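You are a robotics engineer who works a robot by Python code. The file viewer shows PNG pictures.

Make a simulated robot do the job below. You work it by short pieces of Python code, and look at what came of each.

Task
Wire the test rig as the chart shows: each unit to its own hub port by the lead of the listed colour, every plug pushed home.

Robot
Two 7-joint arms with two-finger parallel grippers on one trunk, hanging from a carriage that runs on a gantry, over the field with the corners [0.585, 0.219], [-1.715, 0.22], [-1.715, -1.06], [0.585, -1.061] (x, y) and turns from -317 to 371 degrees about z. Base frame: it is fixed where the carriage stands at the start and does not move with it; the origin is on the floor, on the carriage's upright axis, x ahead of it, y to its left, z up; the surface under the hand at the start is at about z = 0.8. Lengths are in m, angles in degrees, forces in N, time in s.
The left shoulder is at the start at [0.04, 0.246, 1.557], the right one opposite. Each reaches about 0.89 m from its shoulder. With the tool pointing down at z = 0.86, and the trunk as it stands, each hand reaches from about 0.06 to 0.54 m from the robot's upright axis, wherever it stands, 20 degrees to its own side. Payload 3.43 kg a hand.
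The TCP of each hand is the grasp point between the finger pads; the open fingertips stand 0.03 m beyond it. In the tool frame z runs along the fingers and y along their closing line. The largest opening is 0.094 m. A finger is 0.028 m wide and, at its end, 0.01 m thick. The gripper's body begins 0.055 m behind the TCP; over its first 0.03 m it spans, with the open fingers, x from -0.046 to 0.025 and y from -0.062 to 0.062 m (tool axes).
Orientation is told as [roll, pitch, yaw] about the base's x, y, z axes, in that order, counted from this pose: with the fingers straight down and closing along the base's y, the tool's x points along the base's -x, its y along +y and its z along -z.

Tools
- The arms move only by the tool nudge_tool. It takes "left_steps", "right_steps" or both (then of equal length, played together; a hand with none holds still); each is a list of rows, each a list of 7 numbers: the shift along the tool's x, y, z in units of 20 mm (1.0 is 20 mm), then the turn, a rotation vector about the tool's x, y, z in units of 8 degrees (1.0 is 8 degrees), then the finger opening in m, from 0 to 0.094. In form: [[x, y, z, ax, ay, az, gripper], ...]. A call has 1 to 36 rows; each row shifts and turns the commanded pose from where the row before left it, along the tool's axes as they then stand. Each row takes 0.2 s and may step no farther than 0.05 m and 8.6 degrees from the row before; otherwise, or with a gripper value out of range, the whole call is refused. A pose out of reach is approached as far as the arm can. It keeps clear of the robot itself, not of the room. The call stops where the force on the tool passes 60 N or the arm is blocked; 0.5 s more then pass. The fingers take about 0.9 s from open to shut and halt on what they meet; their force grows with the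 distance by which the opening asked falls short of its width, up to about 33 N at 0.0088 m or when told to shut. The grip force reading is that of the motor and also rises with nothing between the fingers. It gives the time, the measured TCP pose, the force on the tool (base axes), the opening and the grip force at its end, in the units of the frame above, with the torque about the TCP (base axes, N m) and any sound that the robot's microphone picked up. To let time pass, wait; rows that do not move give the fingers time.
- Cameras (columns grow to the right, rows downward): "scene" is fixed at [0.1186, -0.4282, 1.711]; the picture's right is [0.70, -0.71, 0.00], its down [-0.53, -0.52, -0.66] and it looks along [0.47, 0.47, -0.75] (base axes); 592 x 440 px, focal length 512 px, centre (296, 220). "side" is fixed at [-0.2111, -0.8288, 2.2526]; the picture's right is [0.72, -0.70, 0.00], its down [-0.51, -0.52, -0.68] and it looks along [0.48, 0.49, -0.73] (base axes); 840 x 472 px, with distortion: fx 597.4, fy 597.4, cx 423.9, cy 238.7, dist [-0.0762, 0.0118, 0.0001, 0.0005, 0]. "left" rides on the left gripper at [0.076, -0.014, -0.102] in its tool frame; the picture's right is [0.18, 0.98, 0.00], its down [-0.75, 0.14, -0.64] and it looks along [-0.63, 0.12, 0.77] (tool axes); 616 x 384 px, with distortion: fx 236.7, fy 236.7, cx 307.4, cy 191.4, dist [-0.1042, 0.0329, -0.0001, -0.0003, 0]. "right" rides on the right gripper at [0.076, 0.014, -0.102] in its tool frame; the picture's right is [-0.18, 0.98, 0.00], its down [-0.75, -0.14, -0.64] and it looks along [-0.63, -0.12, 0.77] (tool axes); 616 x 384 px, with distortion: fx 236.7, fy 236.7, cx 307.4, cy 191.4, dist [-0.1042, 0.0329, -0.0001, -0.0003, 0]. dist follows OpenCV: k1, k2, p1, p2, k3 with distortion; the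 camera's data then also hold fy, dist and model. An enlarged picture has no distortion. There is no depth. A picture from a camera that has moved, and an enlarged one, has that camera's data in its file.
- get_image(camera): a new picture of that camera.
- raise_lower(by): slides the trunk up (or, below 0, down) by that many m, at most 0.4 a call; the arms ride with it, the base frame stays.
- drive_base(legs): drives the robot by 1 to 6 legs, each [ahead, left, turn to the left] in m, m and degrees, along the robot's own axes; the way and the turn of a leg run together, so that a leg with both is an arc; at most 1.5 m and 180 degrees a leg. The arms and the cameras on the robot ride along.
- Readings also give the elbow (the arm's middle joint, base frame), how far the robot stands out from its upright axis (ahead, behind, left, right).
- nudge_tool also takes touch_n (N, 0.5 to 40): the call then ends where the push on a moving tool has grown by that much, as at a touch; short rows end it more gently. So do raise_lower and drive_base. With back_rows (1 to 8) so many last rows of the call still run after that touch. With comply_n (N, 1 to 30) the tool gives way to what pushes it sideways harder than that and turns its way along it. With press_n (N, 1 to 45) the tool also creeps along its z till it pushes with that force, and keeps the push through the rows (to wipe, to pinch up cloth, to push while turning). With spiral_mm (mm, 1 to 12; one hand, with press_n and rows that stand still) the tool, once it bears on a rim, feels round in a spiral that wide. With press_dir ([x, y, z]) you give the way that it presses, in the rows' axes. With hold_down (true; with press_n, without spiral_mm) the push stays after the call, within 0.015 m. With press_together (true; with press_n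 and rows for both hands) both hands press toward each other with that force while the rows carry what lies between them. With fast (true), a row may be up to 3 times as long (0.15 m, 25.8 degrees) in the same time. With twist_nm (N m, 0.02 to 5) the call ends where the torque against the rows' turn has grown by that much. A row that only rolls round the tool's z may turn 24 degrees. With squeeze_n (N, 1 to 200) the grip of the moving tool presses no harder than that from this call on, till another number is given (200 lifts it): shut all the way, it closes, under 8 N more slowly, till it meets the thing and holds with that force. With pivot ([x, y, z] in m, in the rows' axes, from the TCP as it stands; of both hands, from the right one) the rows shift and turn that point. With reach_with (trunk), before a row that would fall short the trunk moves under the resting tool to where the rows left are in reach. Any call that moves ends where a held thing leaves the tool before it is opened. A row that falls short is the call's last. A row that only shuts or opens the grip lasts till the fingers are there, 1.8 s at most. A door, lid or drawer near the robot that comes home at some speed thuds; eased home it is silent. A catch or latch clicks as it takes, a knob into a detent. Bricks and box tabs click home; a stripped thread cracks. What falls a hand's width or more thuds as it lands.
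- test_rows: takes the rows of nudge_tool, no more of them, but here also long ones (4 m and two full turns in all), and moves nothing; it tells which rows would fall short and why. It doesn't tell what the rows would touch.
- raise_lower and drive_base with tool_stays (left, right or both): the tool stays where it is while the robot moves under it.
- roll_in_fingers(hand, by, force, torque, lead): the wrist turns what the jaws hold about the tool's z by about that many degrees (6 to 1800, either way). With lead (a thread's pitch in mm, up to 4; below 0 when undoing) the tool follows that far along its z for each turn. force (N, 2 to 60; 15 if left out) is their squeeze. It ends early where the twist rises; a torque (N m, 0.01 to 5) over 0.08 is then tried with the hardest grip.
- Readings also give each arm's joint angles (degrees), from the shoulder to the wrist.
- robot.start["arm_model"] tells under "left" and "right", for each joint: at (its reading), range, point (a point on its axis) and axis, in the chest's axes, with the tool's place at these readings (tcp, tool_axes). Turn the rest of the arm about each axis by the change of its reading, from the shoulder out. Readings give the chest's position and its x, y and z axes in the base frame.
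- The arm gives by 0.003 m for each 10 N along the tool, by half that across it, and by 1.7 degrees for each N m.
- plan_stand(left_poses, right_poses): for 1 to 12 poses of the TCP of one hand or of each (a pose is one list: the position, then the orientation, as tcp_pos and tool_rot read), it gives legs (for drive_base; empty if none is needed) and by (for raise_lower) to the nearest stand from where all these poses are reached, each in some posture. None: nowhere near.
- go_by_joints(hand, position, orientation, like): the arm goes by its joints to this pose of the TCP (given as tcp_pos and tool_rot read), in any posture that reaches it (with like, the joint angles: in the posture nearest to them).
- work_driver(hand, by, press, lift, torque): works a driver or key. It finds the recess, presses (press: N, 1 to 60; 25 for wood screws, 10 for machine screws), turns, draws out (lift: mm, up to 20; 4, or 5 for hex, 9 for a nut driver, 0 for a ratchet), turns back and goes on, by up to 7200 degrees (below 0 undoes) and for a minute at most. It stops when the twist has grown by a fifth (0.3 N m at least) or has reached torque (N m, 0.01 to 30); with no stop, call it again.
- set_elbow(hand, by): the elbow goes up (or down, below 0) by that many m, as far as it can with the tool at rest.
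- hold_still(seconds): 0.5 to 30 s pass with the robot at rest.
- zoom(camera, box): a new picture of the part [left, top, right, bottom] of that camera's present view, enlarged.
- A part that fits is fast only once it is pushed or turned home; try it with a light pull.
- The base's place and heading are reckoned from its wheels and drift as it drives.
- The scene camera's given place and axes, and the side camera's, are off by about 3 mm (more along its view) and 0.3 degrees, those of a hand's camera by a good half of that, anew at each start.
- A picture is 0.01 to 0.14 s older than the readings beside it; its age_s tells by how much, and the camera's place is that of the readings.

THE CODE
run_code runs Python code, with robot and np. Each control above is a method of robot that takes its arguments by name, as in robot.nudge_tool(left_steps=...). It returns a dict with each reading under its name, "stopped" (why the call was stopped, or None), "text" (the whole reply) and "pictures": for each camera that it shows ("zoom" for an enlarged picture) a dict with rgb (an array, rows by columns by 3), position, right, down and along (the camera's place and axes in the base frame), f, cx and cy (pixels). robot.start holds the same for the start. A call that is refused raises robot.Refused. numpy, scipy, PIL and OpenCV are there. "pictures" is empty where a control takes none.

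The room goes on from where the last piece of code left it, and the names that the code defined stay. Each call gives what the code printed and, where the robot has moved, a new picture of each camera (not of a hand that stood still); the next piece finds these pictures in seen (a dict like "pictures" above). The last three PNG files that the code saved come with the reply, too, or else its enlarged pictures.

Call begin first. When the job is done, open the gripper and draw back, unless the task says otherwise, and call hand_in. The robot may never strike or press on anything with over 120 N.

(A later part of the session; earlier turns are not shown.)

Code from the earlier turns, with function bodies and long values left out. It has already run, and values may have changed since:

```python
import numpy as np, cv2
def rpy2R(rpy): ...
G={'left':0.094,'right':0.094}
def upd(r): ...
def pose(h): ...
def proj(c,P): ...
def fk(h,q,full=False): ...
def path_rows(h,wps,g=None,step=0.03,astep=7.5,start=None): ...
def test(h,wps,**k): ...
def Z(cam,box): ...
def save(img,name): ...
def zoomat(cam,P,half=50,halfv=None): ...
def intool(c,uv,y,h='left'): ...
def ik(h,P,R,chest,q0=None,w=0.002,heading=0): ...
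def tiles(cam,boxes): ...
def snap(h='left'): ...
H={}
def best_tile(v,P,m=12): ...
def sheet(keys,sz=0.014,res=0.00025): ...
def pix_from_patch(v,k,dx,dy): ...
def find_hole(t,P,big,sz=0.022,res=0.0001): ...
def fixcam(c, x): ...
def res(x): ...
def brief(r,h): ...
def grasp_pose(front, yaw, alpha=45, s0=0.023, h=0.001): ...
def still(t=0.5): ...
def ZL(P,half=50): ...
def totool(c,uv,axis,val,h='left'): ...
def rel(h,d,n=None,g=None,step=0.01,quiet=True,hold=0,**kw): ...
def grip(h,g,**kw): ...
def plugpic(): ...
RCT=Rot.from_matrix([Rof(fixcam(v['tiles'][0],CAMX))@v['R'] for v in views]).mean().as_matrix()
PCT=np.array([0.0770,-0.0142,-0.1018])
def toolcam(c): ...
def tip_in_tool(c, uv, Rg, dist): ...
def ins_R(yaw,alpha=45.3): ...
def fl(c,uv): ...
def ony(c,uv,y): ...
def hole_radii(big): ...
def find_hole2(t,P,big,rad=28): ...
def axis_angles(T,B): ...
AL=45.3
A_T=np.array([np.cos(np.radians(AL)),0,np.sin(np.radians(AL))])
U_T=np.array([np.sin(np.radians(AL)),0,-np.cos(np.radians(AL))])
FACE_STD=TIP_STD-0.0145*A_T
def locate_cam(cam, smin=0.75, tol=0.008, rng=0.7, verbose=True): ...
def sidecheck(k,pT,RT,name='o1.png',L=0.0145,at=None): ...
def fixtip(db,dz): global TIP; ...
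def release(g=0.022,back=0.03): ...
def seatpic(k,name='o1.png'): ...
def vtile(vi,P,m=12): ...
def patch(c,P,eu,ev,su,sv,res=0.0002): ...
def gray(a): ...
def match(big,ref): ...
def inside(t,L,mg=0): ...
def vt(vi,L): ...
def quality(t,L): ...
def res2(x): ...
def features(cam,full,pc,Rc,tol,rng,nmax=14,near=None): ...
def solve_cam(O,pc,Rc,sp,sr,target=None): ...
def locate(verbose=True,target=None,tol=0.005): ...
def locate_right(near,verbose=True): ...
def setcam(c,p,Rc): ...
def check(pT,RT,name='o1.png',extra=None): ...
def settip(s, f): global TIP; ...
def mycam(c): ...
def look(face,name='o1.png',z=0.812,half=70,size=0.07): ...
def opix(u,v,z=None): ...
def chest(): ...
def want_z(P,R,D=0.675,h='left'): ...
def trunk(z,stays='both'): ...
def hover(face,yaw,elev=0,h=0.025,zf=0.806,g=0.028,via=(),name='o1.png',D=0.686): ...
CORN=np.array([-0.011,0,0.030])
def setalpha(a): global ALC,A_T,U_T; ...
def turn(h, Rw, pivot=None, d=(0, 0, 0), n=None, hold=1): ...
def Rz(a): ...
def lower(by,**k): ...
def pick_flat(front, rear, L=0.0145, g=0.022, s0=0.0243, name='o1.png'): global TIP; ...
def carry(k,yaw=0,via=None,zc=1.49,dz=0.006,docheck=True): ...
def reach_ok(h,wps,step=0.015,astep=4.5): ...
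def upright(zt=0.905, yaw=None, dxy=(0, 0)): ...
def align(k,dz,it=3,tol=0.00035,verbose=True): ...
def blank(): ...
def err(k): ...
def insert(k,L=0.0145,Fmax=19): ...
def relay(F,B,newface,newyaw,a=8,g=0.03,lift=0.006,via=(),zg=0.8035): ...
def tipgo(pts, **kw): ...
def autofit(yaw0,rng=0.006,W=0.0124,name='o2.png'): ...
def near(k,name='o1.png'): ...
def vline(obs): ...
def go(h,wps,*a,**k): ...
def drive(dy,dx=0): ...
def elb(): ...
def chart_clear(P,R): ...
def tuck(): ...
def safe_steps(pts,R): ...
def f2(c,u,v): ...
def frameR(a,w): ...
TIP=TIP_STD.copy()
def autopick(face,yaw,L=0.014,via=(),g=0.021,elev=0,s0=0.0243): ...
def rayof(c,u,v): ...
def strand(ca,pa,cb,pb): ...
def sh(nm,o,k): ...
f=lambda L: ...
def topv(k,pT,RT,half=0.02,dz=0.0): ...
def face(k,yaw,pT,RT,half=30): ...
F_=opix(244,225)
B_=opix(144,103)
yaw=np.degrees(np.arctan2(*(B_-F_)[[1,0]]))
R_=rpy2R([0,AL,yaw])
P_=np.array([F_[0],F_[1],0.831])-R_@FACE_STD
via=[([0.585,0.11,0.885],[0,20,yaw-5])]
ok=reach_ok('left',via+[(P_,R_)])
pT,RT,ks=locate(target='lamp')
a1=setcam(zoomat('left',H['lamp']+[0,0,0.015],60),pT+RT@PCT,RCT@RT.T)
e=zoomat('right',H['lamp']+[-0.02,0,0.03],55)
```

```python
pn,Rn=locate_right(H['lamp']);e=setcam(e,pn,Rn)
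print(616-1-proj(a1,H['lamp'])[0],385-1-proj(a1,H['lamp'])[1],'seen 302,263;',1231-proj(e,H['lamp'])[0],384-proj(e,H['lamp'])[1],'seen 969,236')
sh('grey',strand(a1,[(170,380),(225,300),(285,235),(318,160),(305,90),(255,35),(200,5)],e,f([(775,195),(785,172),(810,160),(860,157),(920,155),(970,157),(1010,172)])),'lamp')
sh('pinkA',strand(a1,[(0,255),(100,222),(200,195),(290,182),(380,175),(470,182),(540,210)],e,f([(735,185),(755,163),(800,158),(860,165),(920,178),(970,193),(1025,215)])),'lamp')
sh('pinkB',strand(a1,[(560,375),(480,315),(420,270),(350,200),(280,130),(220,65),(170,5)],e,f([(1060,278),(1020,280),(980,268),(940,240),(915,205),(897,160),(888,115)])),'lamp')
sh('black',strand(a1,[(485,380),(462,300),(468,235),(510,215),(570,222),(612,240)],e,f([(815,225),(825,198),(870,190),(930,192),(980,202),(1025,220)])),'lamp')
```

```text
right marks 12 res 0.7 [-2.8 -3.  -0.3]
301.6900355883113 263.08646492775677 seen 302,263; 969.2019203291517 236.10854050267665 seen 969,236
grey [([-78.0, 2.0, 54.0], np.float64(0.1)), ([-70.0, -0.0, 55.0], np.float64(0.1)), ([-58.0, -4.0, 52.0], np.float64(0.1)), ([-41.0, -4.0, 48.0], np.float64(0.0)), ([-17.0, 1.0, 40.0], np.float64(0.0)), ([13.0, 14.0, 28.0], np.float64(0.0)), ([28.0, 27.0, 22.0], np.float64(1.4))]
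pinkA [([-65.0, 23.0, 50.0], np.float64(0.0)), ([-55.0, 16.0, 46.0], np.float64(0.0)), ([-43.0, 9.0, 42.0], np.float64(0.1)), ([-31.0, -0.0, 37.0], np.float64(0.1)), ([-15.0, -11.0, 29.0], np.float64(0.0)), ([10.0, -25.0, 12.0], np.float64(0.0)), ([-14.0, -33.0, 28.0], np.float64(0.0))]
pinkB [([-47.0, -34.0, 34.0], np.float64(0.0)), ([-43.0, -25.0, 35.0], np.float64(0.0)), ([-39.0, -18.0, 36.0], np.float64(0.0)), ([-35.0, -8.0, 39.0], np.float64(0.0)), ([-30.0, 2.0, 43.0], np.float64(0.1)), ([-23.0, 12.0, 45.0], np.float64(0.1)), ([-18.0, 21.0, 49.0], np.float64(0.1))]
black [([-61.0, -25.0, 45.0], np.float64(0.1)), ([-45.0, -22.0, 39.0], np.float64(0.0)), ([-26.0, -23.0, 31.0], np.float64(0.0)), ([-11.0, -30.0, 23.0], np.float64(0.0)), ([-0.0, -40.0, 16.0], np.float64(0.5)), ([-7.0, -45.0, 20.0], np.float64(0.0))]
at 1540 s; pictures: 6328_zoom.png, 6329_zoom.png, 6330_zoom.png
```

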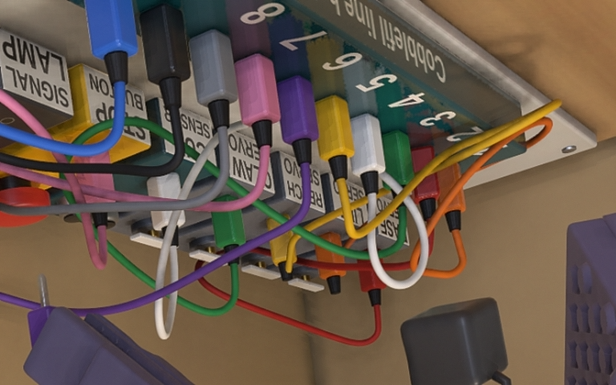

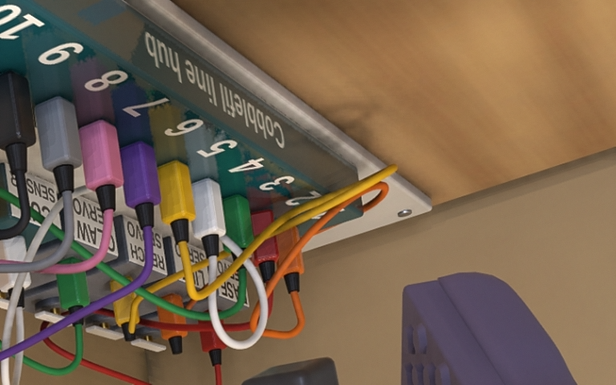

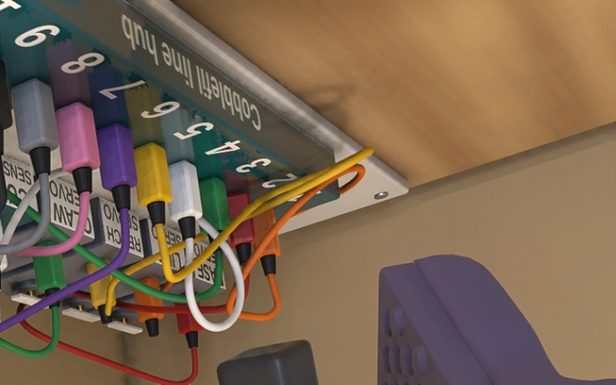

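```python
r=tipgo([(H['lamp']+[0.004,-0.005,0.045],0),(H['lamp']+[0.004,-0.005,0.012],0)],step=0.006,touch_n=4);still()
r=tipgo([(H['lamp']+[0.0,0.0,0.008],0)],step=0.003,touch_n=4);still();brief(r,'left')
pT,RT,ks=locate(target='lamp');print((pT+RT@TIP-H['lamp'])*1000)
near('lamp')
```

```text
left t 1542.5 pos [0.8268, 0.2047, 0.8954] rot [0.2, -45.1, -0.4] F [0.2, 0.4, 0.3] M [0.01, 0.01, -0.02] gap 0.0108 gf 33.3 stop None
left t 1544.1 pos [0.8229, 0.2097, 0.8899] rot [-0.3, -44.6, 0.1] F [0.2, -0.1, -0.3] M [-0.01, -0.01, 0.0] gap 0.0108 gf 32.8 stop None
left t 1544.1 pos [0.8229, 0.2097, 0.8899] rot [-0.3, -44.6, 0.1] F [0.2, -0.1, -0.3] M [-0.01, -0.01, 0.0] gap 0.0108 gf 32.8 stop None
  marks ['Llamp', 'Lcup'] res 0.1 shift [-1.5 -1.   1.1]
[-0.3497 -1.3607  6.4077]
at 1545 s; pictures: scene, left, side, o1.png
```

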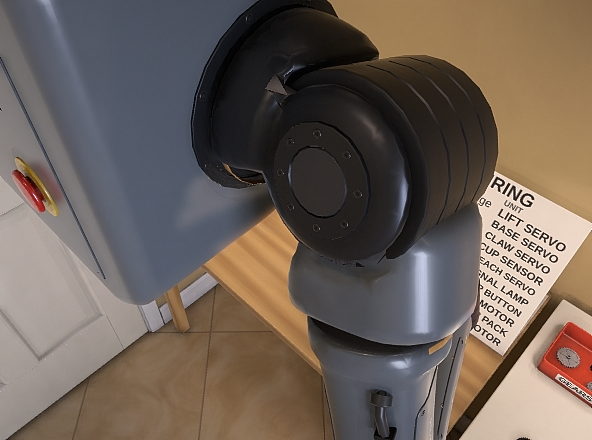

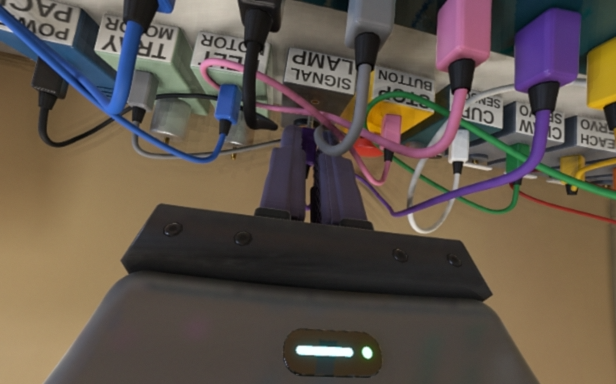

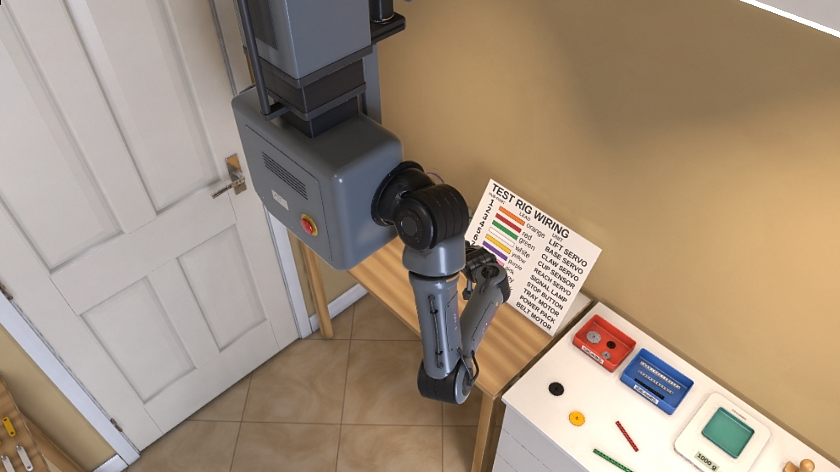

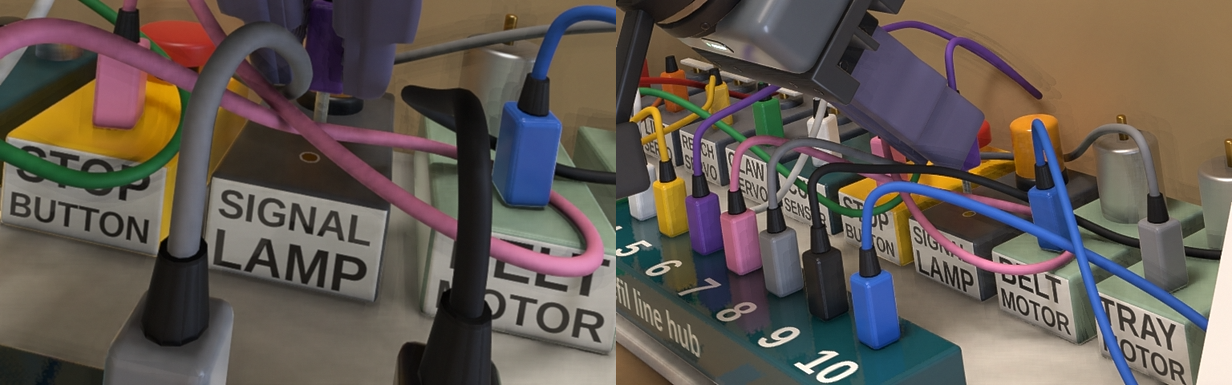

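```python
pT,RT=align('lamp',0.005,it=2,tol=0.0007)
c,im=topv('lamp',pT,RT)
save(np.hstack([cv2.resize(c['rgb'][::-1,::-1],(643,401)),im]),'o2.png')
check(pT,RT)
```

```text
marks ['Llamp', 'Lcup'] res 0.1 shift [-1.5 -1.   1.1]
  err [-0.29 -1.43  1.47] 2
  marks ['Llamp', 'Lcup'] res 0.2 shift [-1.4 -1.2  0.8]
  err [-1.01 -0.76  0.48] 2
  marks ['Llamp', 'Lcup'] res 0.1 shift [-1.2 -0.2  0.7]
  err [-0.39 -0.15  0.53] 2
  right marks 10 res 1.3 [-2.8 -2.9 -0.2]
at 1547 s; pictures: scene, side, o2.png, o1.png
```

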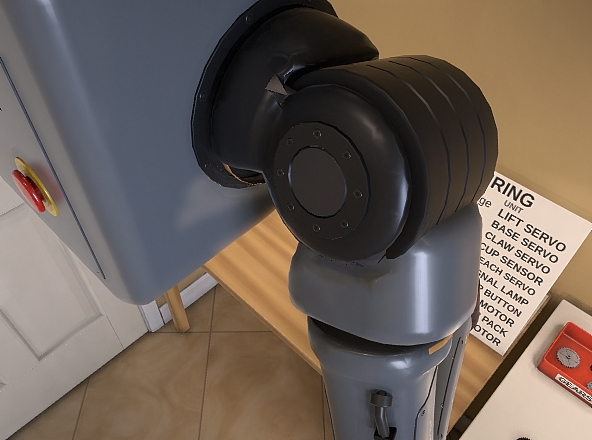

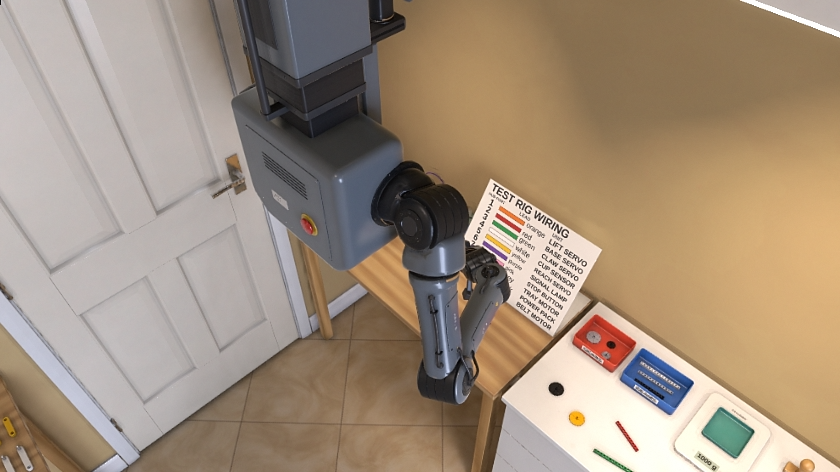

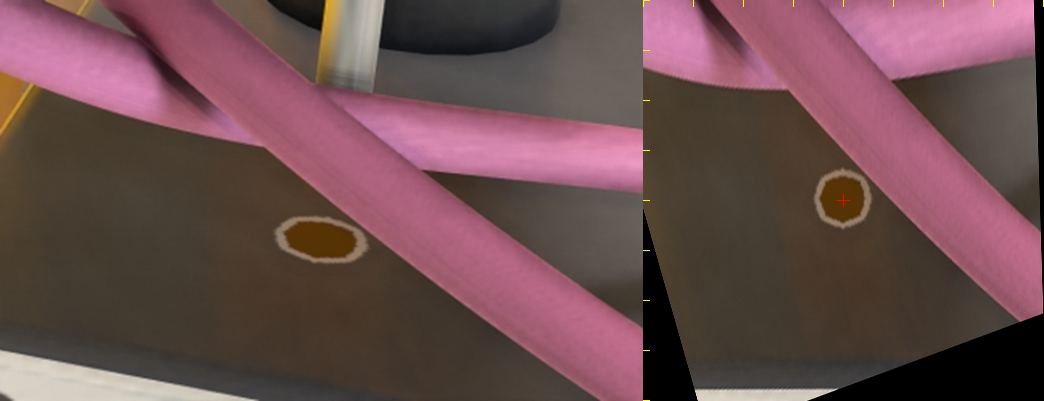

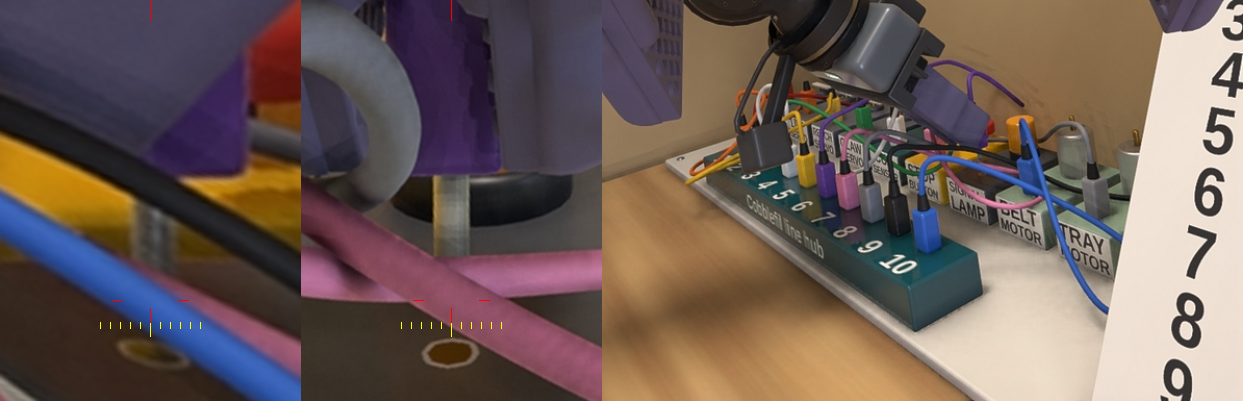

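```python
ok=insert('lamp',L=0.014);print(ok)
near('lamp')
```

```text
marks ['Llamp', 'Lcup'] res 0.1 shift [-1.2 -0.2  0.7]
  marks ['Llamp', 'Lcup'] res 0.2 shift [-1.3 -1.3  0.5]
  marks ['Llamp', 'Lcup'] res 0.1 shift [-0.6  0.2  1. ]
  marks ['Llamp', 'Lcup'] res 0.1 shift [-1.3 -1.3  0.6]
  marks ['Llamp', 'Lcup'] res 0.0 shift [-1.1 -0.7  0.7]
  marks ['Llamp', 'Lcup'] res 0.1 shift [-1.5  0.1  1.5]
  marks ['Llamp', 'Lcup'] res 0.0 shift [-1.2 -0.8  1.1]
  marks ['Llamp'] res 0.0 shift [-1.2 -0.4  1.2]
[[-0.5, -0.3, 3.7], [0.4, 0.2, 2.7, 0.1], [0.2, 0.4, 1.0, -0.3], [0.1, 0.3, -0.7, 0.4], [-0.5, -0.2, -2.2, -0.2], [0.1, 0.1, -3.6, 1.4]]
  marks [] res -1.0 shift [-1.1 -0.5  1.3]
  marks [] res -1.0 shift [-1.1 -0.5  1.3]
  marks [] res -1.0 shift [-1.1 -0.5  1.3]
  marks [] res -1.0 shift [-1.1 -0.5  1.3]
  marks [] res -1.0 shift [-1.1 -0.5  1.3]
  marks [] res -1.0 shift [-1.1 -0.5  1.3]
7.1mm/3N 8.1mm/7N 12.6mm/8N 13.6mm/9N 14.3mm/19N 14.3mm/19N end [  0.1  -0.3 -14.3] [-6.0, -0.1, 19.1] []
True
at 1567 s; pictures: scene, left, side, o1.png
```

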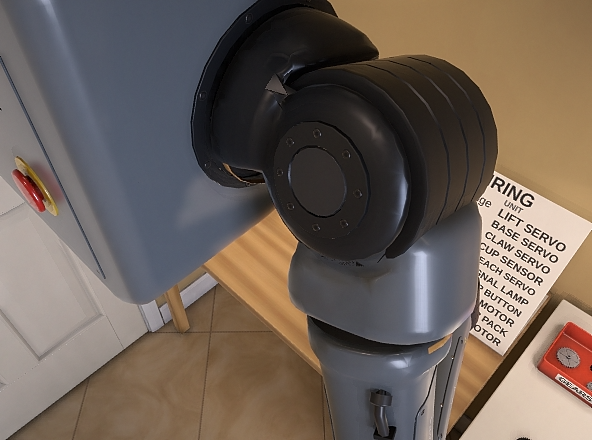

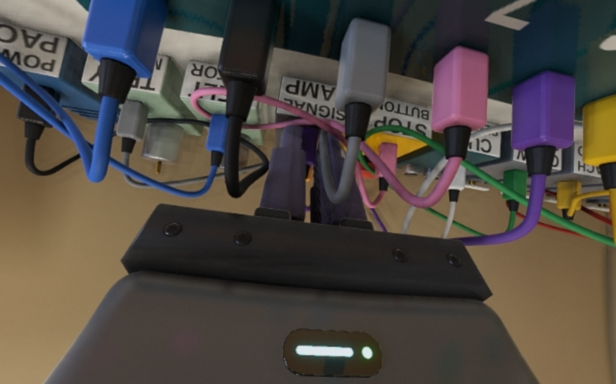

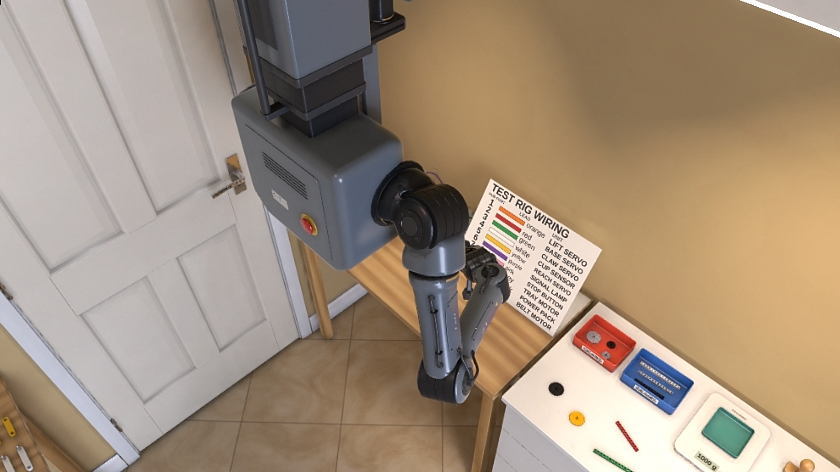

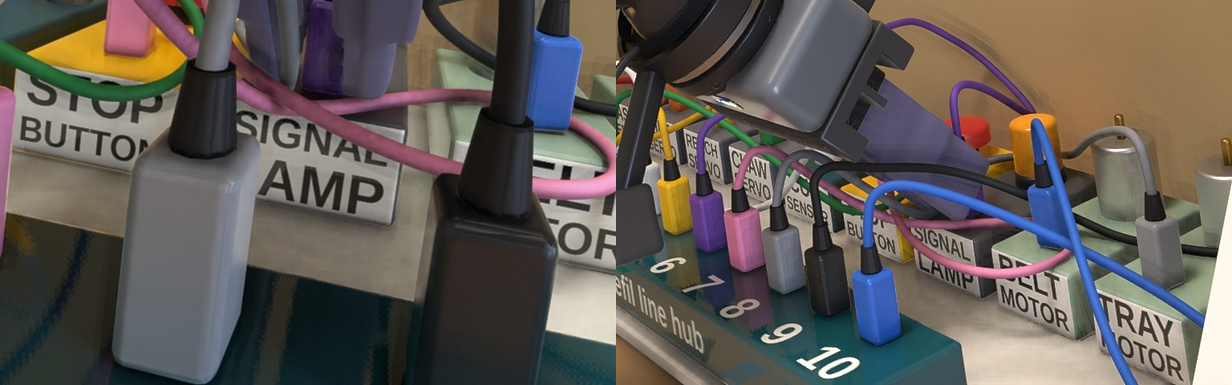

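```python
release(0.018)
r=go('left',[(pose('left')[0]+[-0.005,0,0.025],[0,-42,0])],g=0.018,touch_n=6);still();brief(r,'left')
pT,RT,ks=locate()
save(np.hstack([face('stop',0,pT,RT,36),face('lamp',0,pT,RT,36),face('belt',12,pT,RT,36),face('tray',0,pT,RT,36)]),'o2.png')
seatpic('lamp')
```

```text
left t 1573.0 pos [0.7939, 0.2113, 0.9168] rot [0.1, -42.5, -0.1] F [0.1, 0.9, 0.8] M [0.0, -0.01, -0.01] gap 0.0181 gf 0.1 stop None
left t 1573.0 pos [0.7939, 0.2113, 0.9168] rot [0.1, -42.5, -0.1] F [0.1, 0.9, 0.8] M [0.0, -0.01, -0.01] gap 0.0181 gf 0.1 stop None
  marks ['Llamp', 'Ltray', 'Lclaw'] res 0.1 shift [-0.6 -0.8  1.2]
at 1574 s; pictures: scene, left, side, o2.png, o1.png
```

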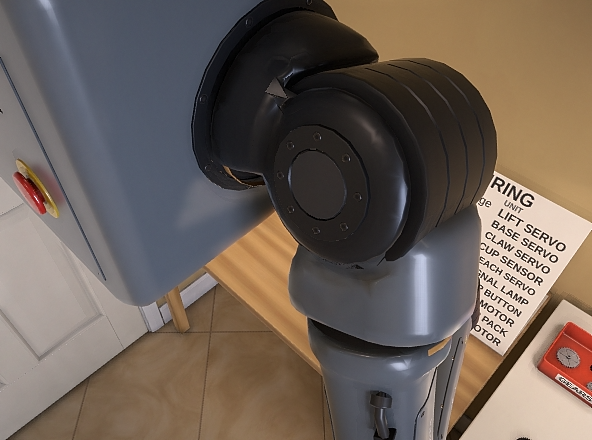

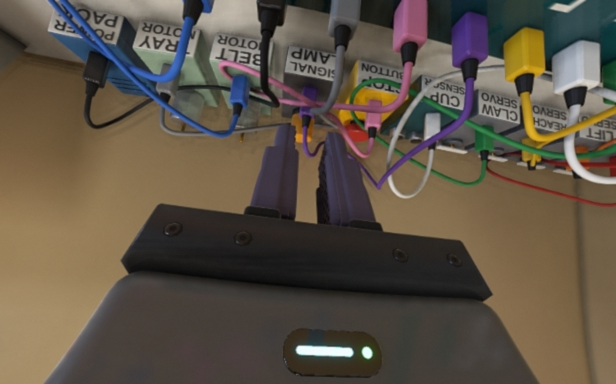

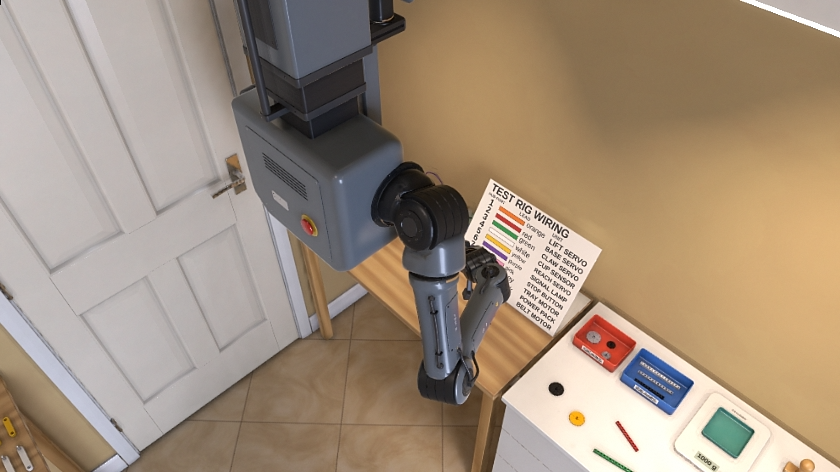

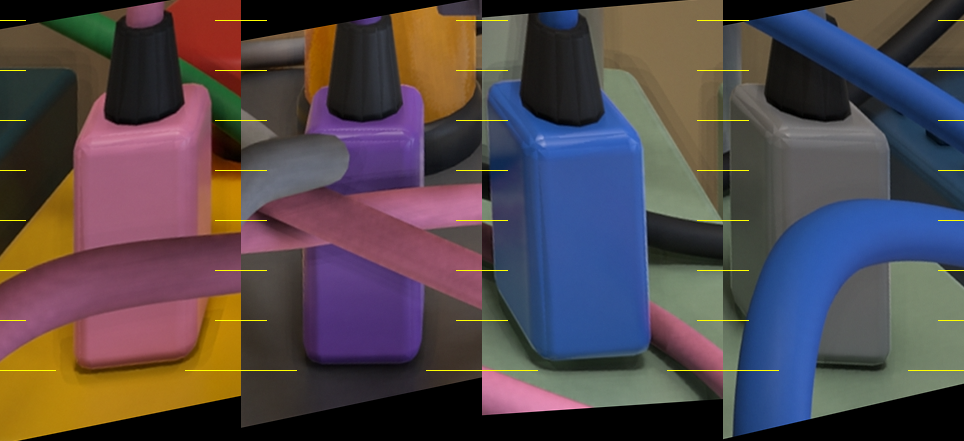

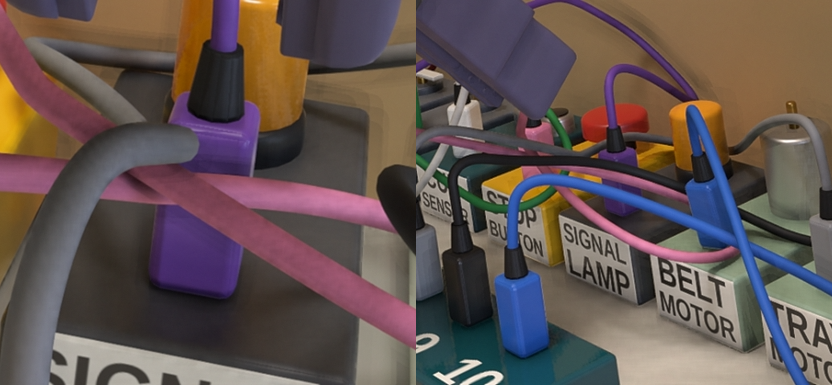

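```python
ims=[];VW=[]
def shot(P,rpy,keys,half=24):
    r=go('left',[(P,rpy)],g=0.018,touch_n=6,quiet=True);still();pT,RT,ks=locate()
    out={}
    for k in keys: out[k]=setcam(zoomat('left',H[k]+[0,0,0.013],half*1.6),pT+RT@PCT,RCT@RT.T)
    return pT,RT,out
pT,RT,o=shot(pose('left')[0]+[-0.005,-0.02,0.01],[0,-42,-12],['belt']);VW.append(o['belt']);f1=face('belt',12,pT,RT,36)
pT,RT,o=shot([0.79,0.135,0.927],[0,-42,14],['belt']);VW.append(o['belt']);f2=face('belt',12,pT,RT,36)
save(np.hstack([v['rgb'][::-1,::-1] for v in VW]),'o1.png');save(np.hstack([f1,f2]),'o2.png')
```

```text
marks ['Llamp', 'Ltray', 'Lclaw'] res 0.2 shift [-0.2 -0.8  0.6]
  marks ['Lbelt', 'Ltray', 'n8', 'n7', 'n6', 'n5'] res 0.4 shift [-1.   0.4  1.1]
at 1579 s; pictures: scene, left, side, o1.png, o2.png
```

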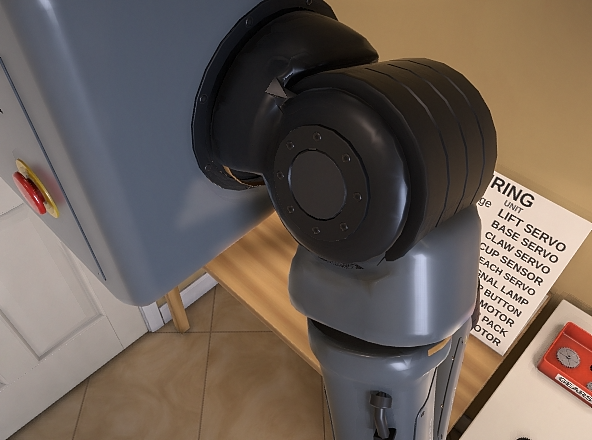

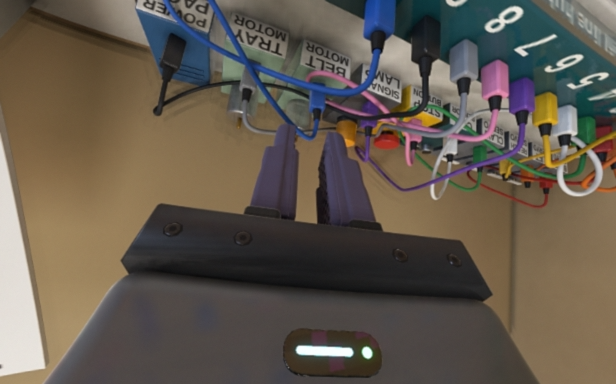

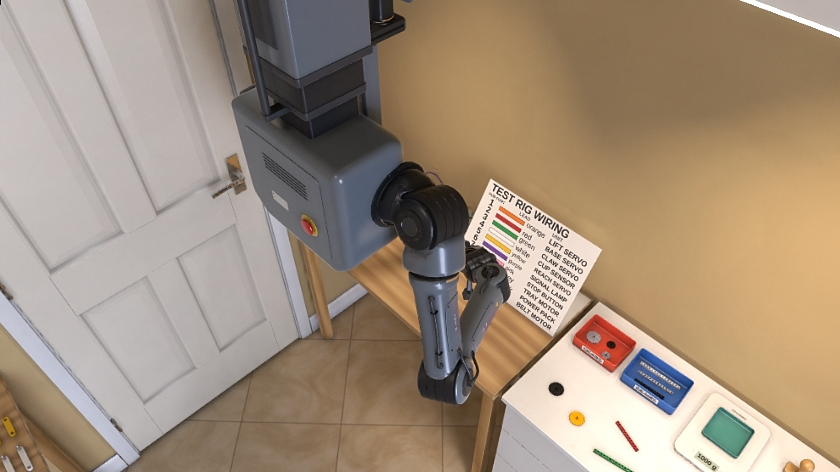

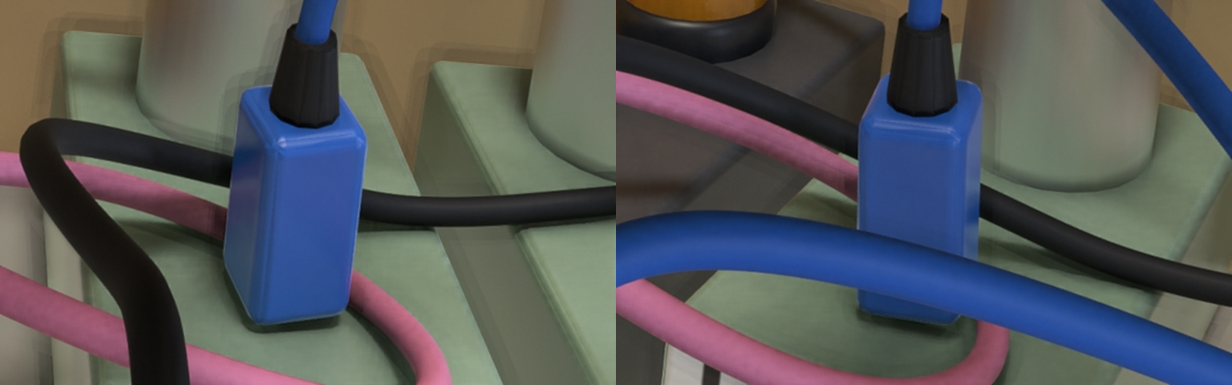

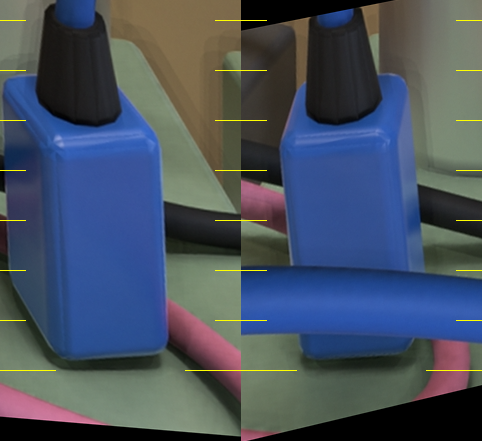

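```python
r=go('right',[([0.60,-0.24,1.07],[0,-45,45])],quiet=True)
P1=np.array([0.80,0.15,0.95]);R1=rpy2R([0,-30,45]);P2=np.array([0.82,0.16,0.945]);R2=rpy2R([0,-22,68])
print(chart_clear(P1,R1),chart_clear(P2,R2),P1+R1@PCT,P2+R2@PCT,reach_ok('left',[(P1,R1),(P2,R2)]))
r=go('left',[(pose('left')[0]+[0,0.005,0.02],[0,-40,14]),(P1,R1)],g=0.018,touch_n=5);still();elb()
pT,RT,ks=locate();v1=setcam(zoomat('left',H['belt']+[0,0,0.010],30),pT+RT@PCT,RCT@RT.T)
save(cv2.resize(v1['rgb'][::-1,::-1],None,fx=1.6,fy=1.6,interpolation=cv2.INTER_CUBIC),'o1.png')
```

```text
{'block': 0.108, 'flange': 0.101, 'wrist': 0.136} {'block': 0.084, 'flange': 0.065, 'wrist': 0.094} [0.7269 0.0568 0.9997] [0.7921 0.0531 1.0105] True
left t 1582.4 pos [0.8023, 0.1503, 0.9496] rot [-0.2, -29.9, 45.2] F [-0.1, -0.4, 0.5] M [-0.03, -0.01, 0.01] gap 0.0181 gf 0.0 stop None
elbow [0.4196, 0.1823, 1.1993] [15.0, 2.9, -32.1, 67.7, 46.6, -63.9, 31.2] [0.57, 0.149, 0.322, 0.482]
  marks ['Lbelt', 'n9', 'n8', 'n7', 'n6'] res 0.3 shift [-2.2  1.1  1. ]
at 1583 s; pictures: scene, right, left, side, o1.png
```

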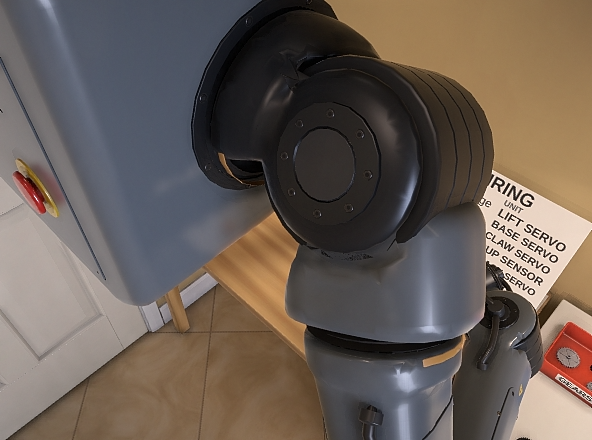

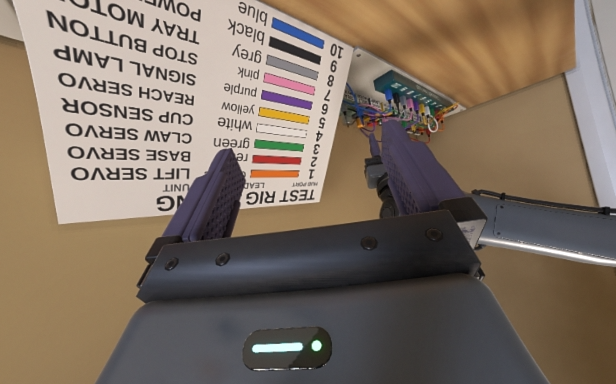

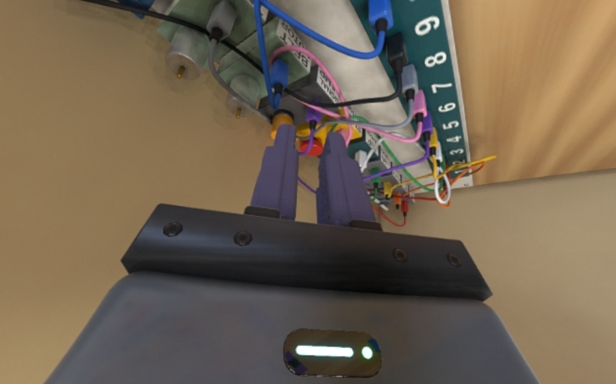

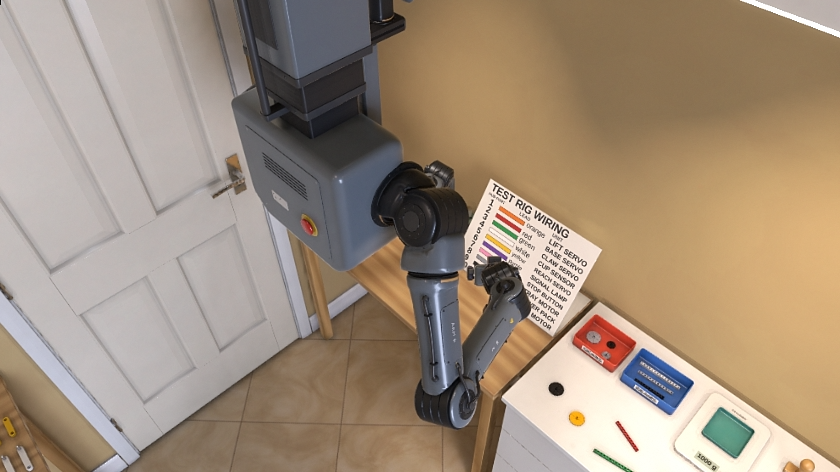

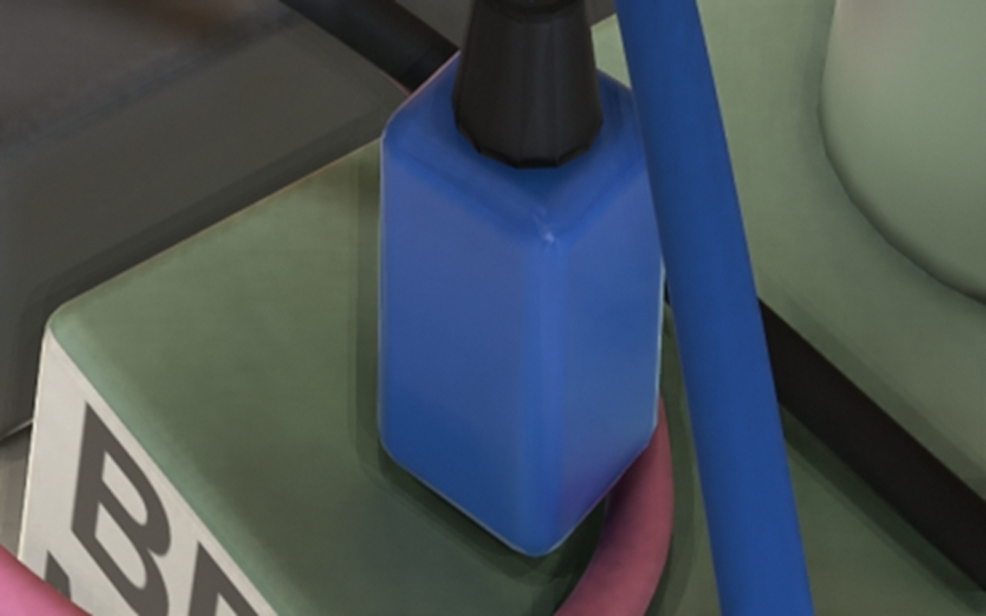

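```python
v2=setcam(zoomat('left',H['belt']+[-0.008,0,0.008],48),pT+RT@PCT,RCT@RT.T)
r=go('left',[([0.785,0.175,0.945],[0,-35,-10])],g=0.018,touch_n=5,quiet=True);still()
pT,RT,ks=locate();v3=setcam(zoomat('left',H['belt']+[-0.008,0,0.008],55),pT+RT@PCT,RCT@RT.T)
save(np.hstack([v3['rgb'][::-1,::-1],v2['rgb'][::-1,::-1]]),'o1.png')
print(CORN,AL,A_T,U_T)
```

```text
marks ['Llamp', 'Ltray'] res 0.1 shift [-0.8 -1.3  0.4]
[-0.011  0.     0.03 ] 45.3 [0.7009 0.     0.7133] [ 0.7133  0.     -0.7009]
at 1586 s; pictures: scene, left, side, o1.png
```

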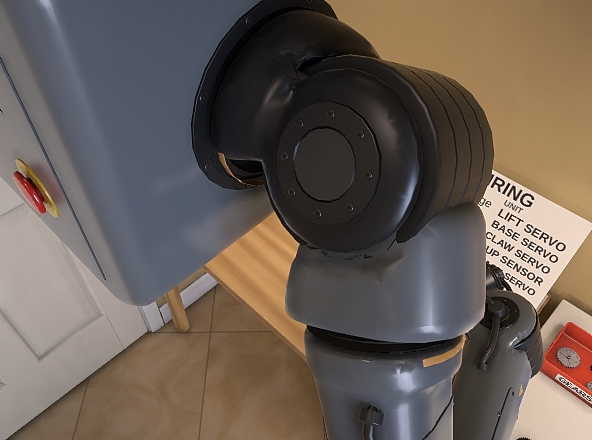

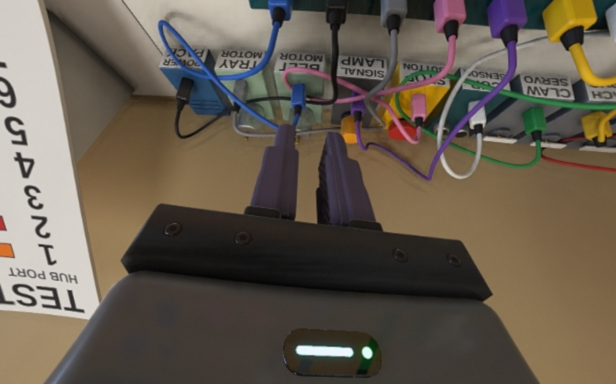

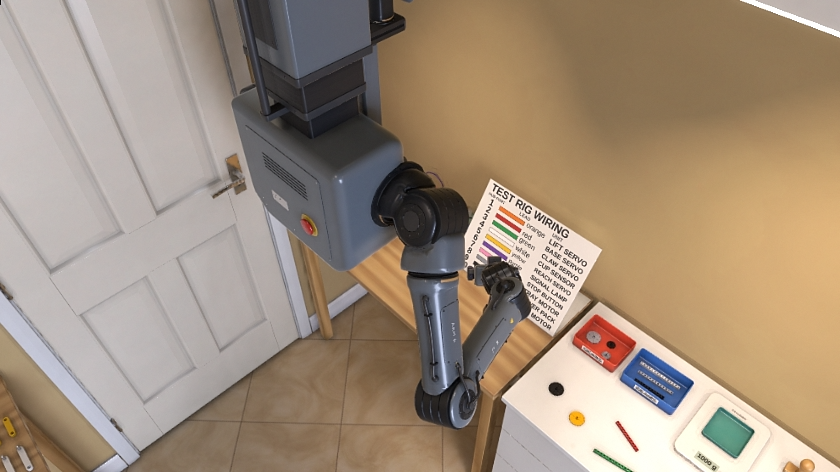

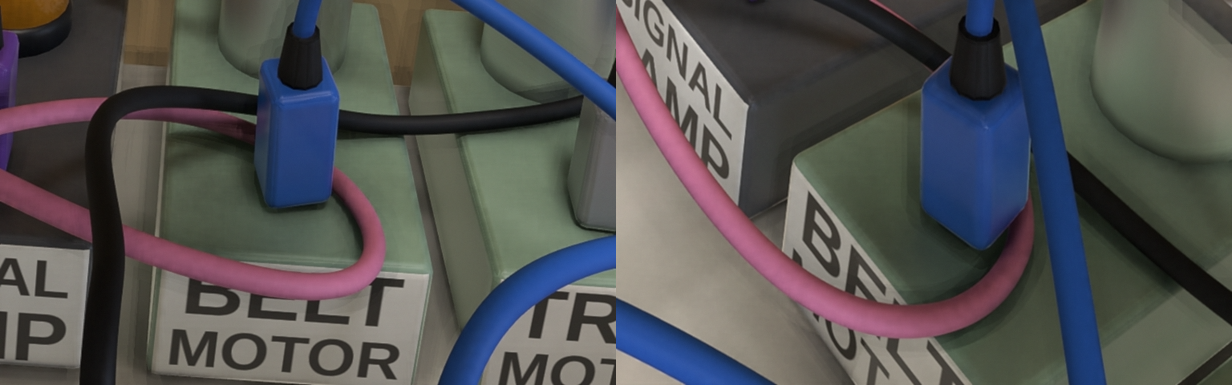

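```python
sh('pink',strand(v3,[(338,183),(362,208),(375,240),(365,272),(335,286),(290,283),(220,268),(150,250),(60,215)],v2,f([(1028,200),(1022,235),(1008,270),(975,303),(935,320),(890,321),(840,305),(790,275),(745,228),(700,170),(660,110),(620,45)])),'belt')
for v in (v3,v2): print(615-proj(v,H['belt'])[0],384-proj(v,H['belt'])[1],v['position'])
im=patch(v3,H['belt']+[-0.008,0,0.002],np.array([0,-1.,0]),np.array([-1.,0,0]),0.0801,0.0601,0.0001)
im2=patch(v2,H['belt']+[-0.008,0,0.002],np.array([0,-1.,0]),np.array([-1.,0,0]),0.0801,0.0601,0.0001)
for m in (im,im2):
    for j in range(0,801,100): cv2.line(m,(j,0),(j,600),(255,255,0),1)
    for j in range(20,601,100): cv2.line(m,(0,j),(800,j),(255,255,0),1)
    cv2.circle(m,(400,220),6,(255,0,0),2)
save(np.hstack([im,im2]),'o1.png')
```

```text
pink [([-0.0, -8.0, 2.0], np.float64(0.0)), ([-8.0, -11.0, 3.0], np.float64(0.0)), ([-17.0, -12.0, 5.0], np.float64(0.0)), ([-32.0, -8.0, 12.0], np.float64(0.1)), ([-29.0, -4.0, 6.0], np.float64(0.1)), ([-5.0, -1.0, -16.0], np.float64(0.0)), ([-39.0, 14.0, 18.0], np.float64(0.0)), ([42.0, 23.0, -54.0], np.float64(0.0)), ([-37.0, 38.0, 22.0], np.float64(3.8))]
292.20292374794826 186.65260672484123 [0.6601 0.1807 0.9848]
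360.82809723093135 214.39315959164787 [0.7272 0.0572 1.0007]
at 1586 s; pictures: o1.png
```

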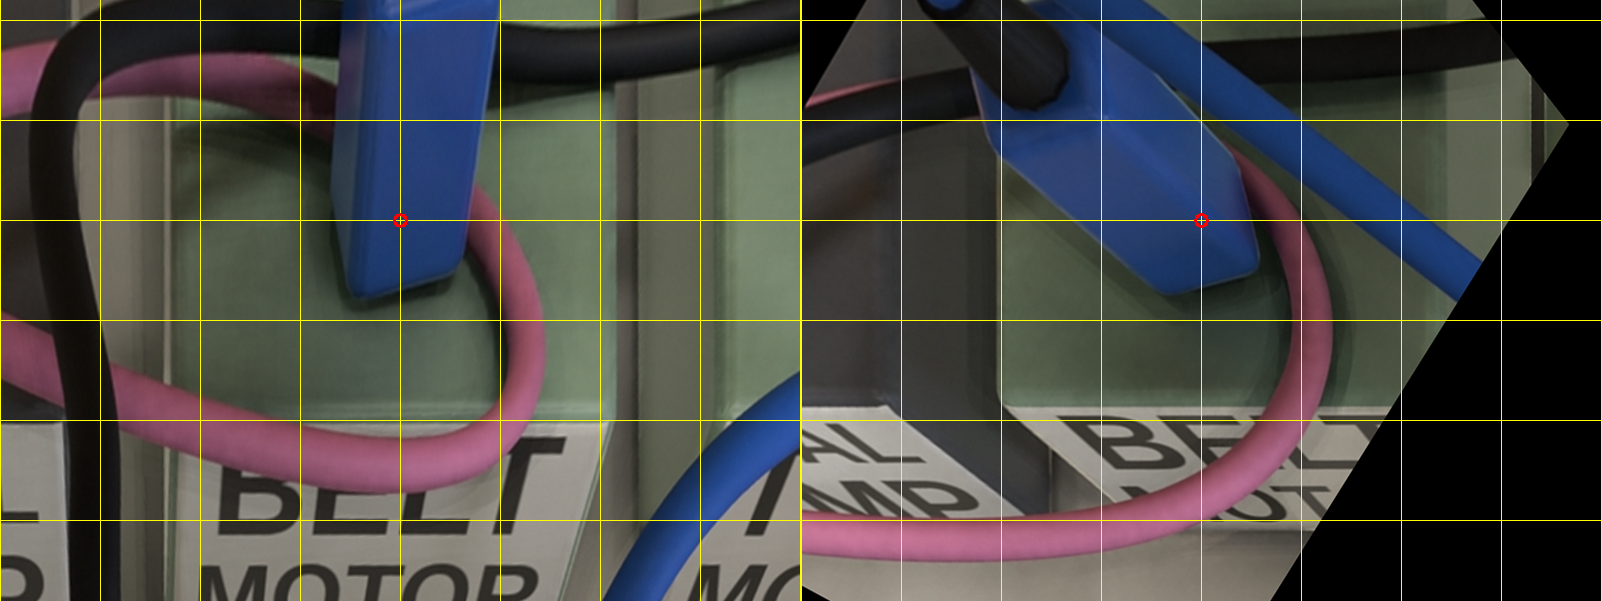

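```python
ALC=45.3;TIP=np.array([0.0173,-0.0002,0.0516])
Ri=rpy2R([0,ALC-90,14]);T=H['belt']+[-0.0005,0.001,-0.002]
back=-Ri[:,2]*0.032+[0,0,0.006]
G['left']=0.021
r=tipgo([(T+back+[0,0,0.02],14),(T+back,14)],g=0.021,step=0.008,touch_n=4);still()
pT,RT,ks=locate();e_=pT+RT@TIP-(T+back);print(e_*1000)
r=rel('left',-back*0.5-e_,step=0.005,touch_n=4,hold=1);still()
pT,RT,ks=locate();e_=pT+RT@TIP-T;print(e_*1000)
r=rel('left',-e_,step=0.004,touch_n=4,hold=2);still();brief(r,'left')
pT,RT,ks=locate();print((pT+RT@TIP-T)*1000)
r=go('right',[([0.60,-0.15,1.04],[0,-50,60])],quiet=True);still()
near('belt')
```

```text
left t 1588.5 pos [0.8038, 0.1421, 0.9069] rot [0.3, -44.7, 13.9] F [-0.4, -0.1, 0.3] M [0.0, 0.01, 0.01] gap 0.0204 gf 0.1 stop None
  marks ['Lbelt', 'Ltray', 'n8', 'n7'] res 0.2 shift [-1.7  0.1  1.2]
[ 2.2255 -1.7042 -0.5053]
  marks ['Lbelt', 'Lpower', 'n8', 'n7'] res 1.0 shift [-1.9 -0.8  0.4]
[-12.343   -3.7382  15.3223]
left t 1592.5 pos [0.8242, 0.1498, 0.8777] rot [0.2, -44.7, 13.9] F [0.6, -0.2, 0.4] M [-0.05, 0.01, 0.01] gap 0.0205 gf 0.1 stop None
  marks ['Lbelt', 'Lpower'] res 0.1 shift [-2.3 -0.4  1.4]
[ 0.4588  0.9925 -0.2821]
at 1595 s; pictures: scene, right, left, side, o1.png
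```

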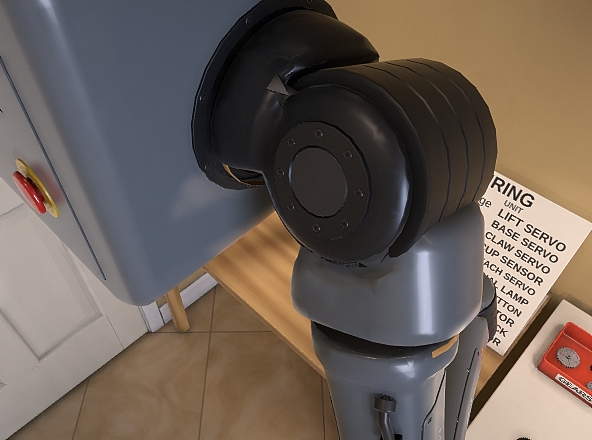

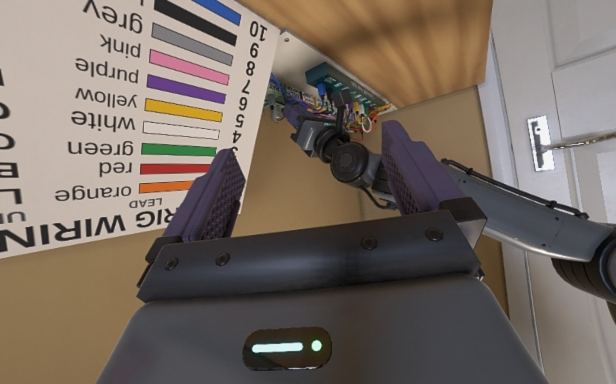

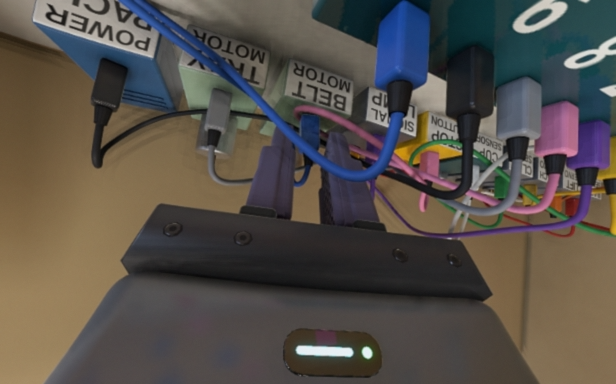

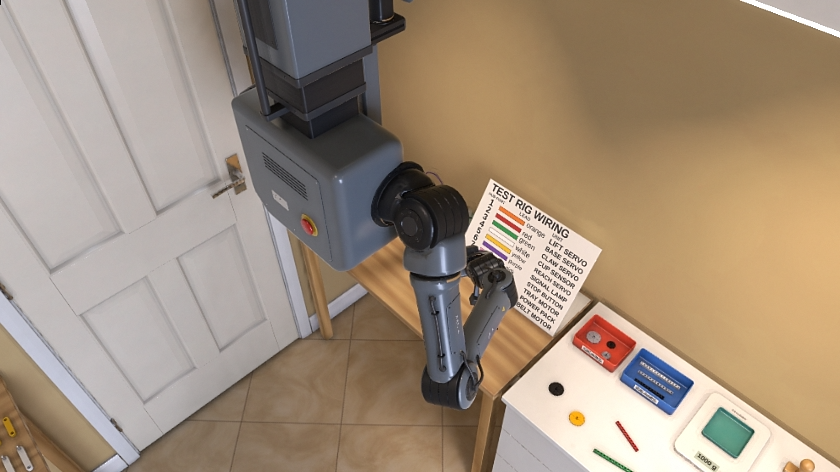

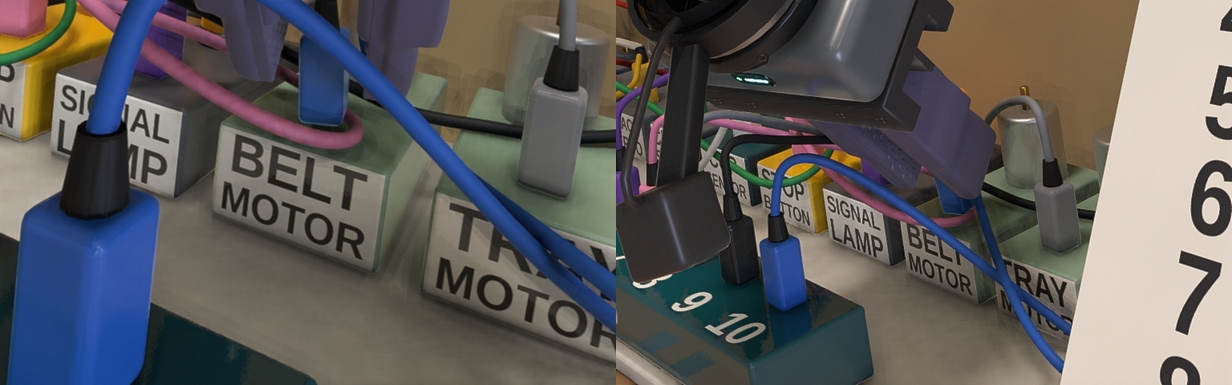

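```python
a=Z('left',[245,95,385,205]);e=zoomat('right',H['belt']+[0,0,0.025],25)
A=a['rgb'][::-1,::-1];E=e['rgb'][::-1,::-1]
save(np.hstack([cv2.resize(A,(int(A.shape[1]*560/A.shape[0]),560)),cv2.resize(E,(int(E.shape[1]*560/E.shape[0]),560))]),'o1.png')
```

```text
at 1595 s; pictures: o1.png
```

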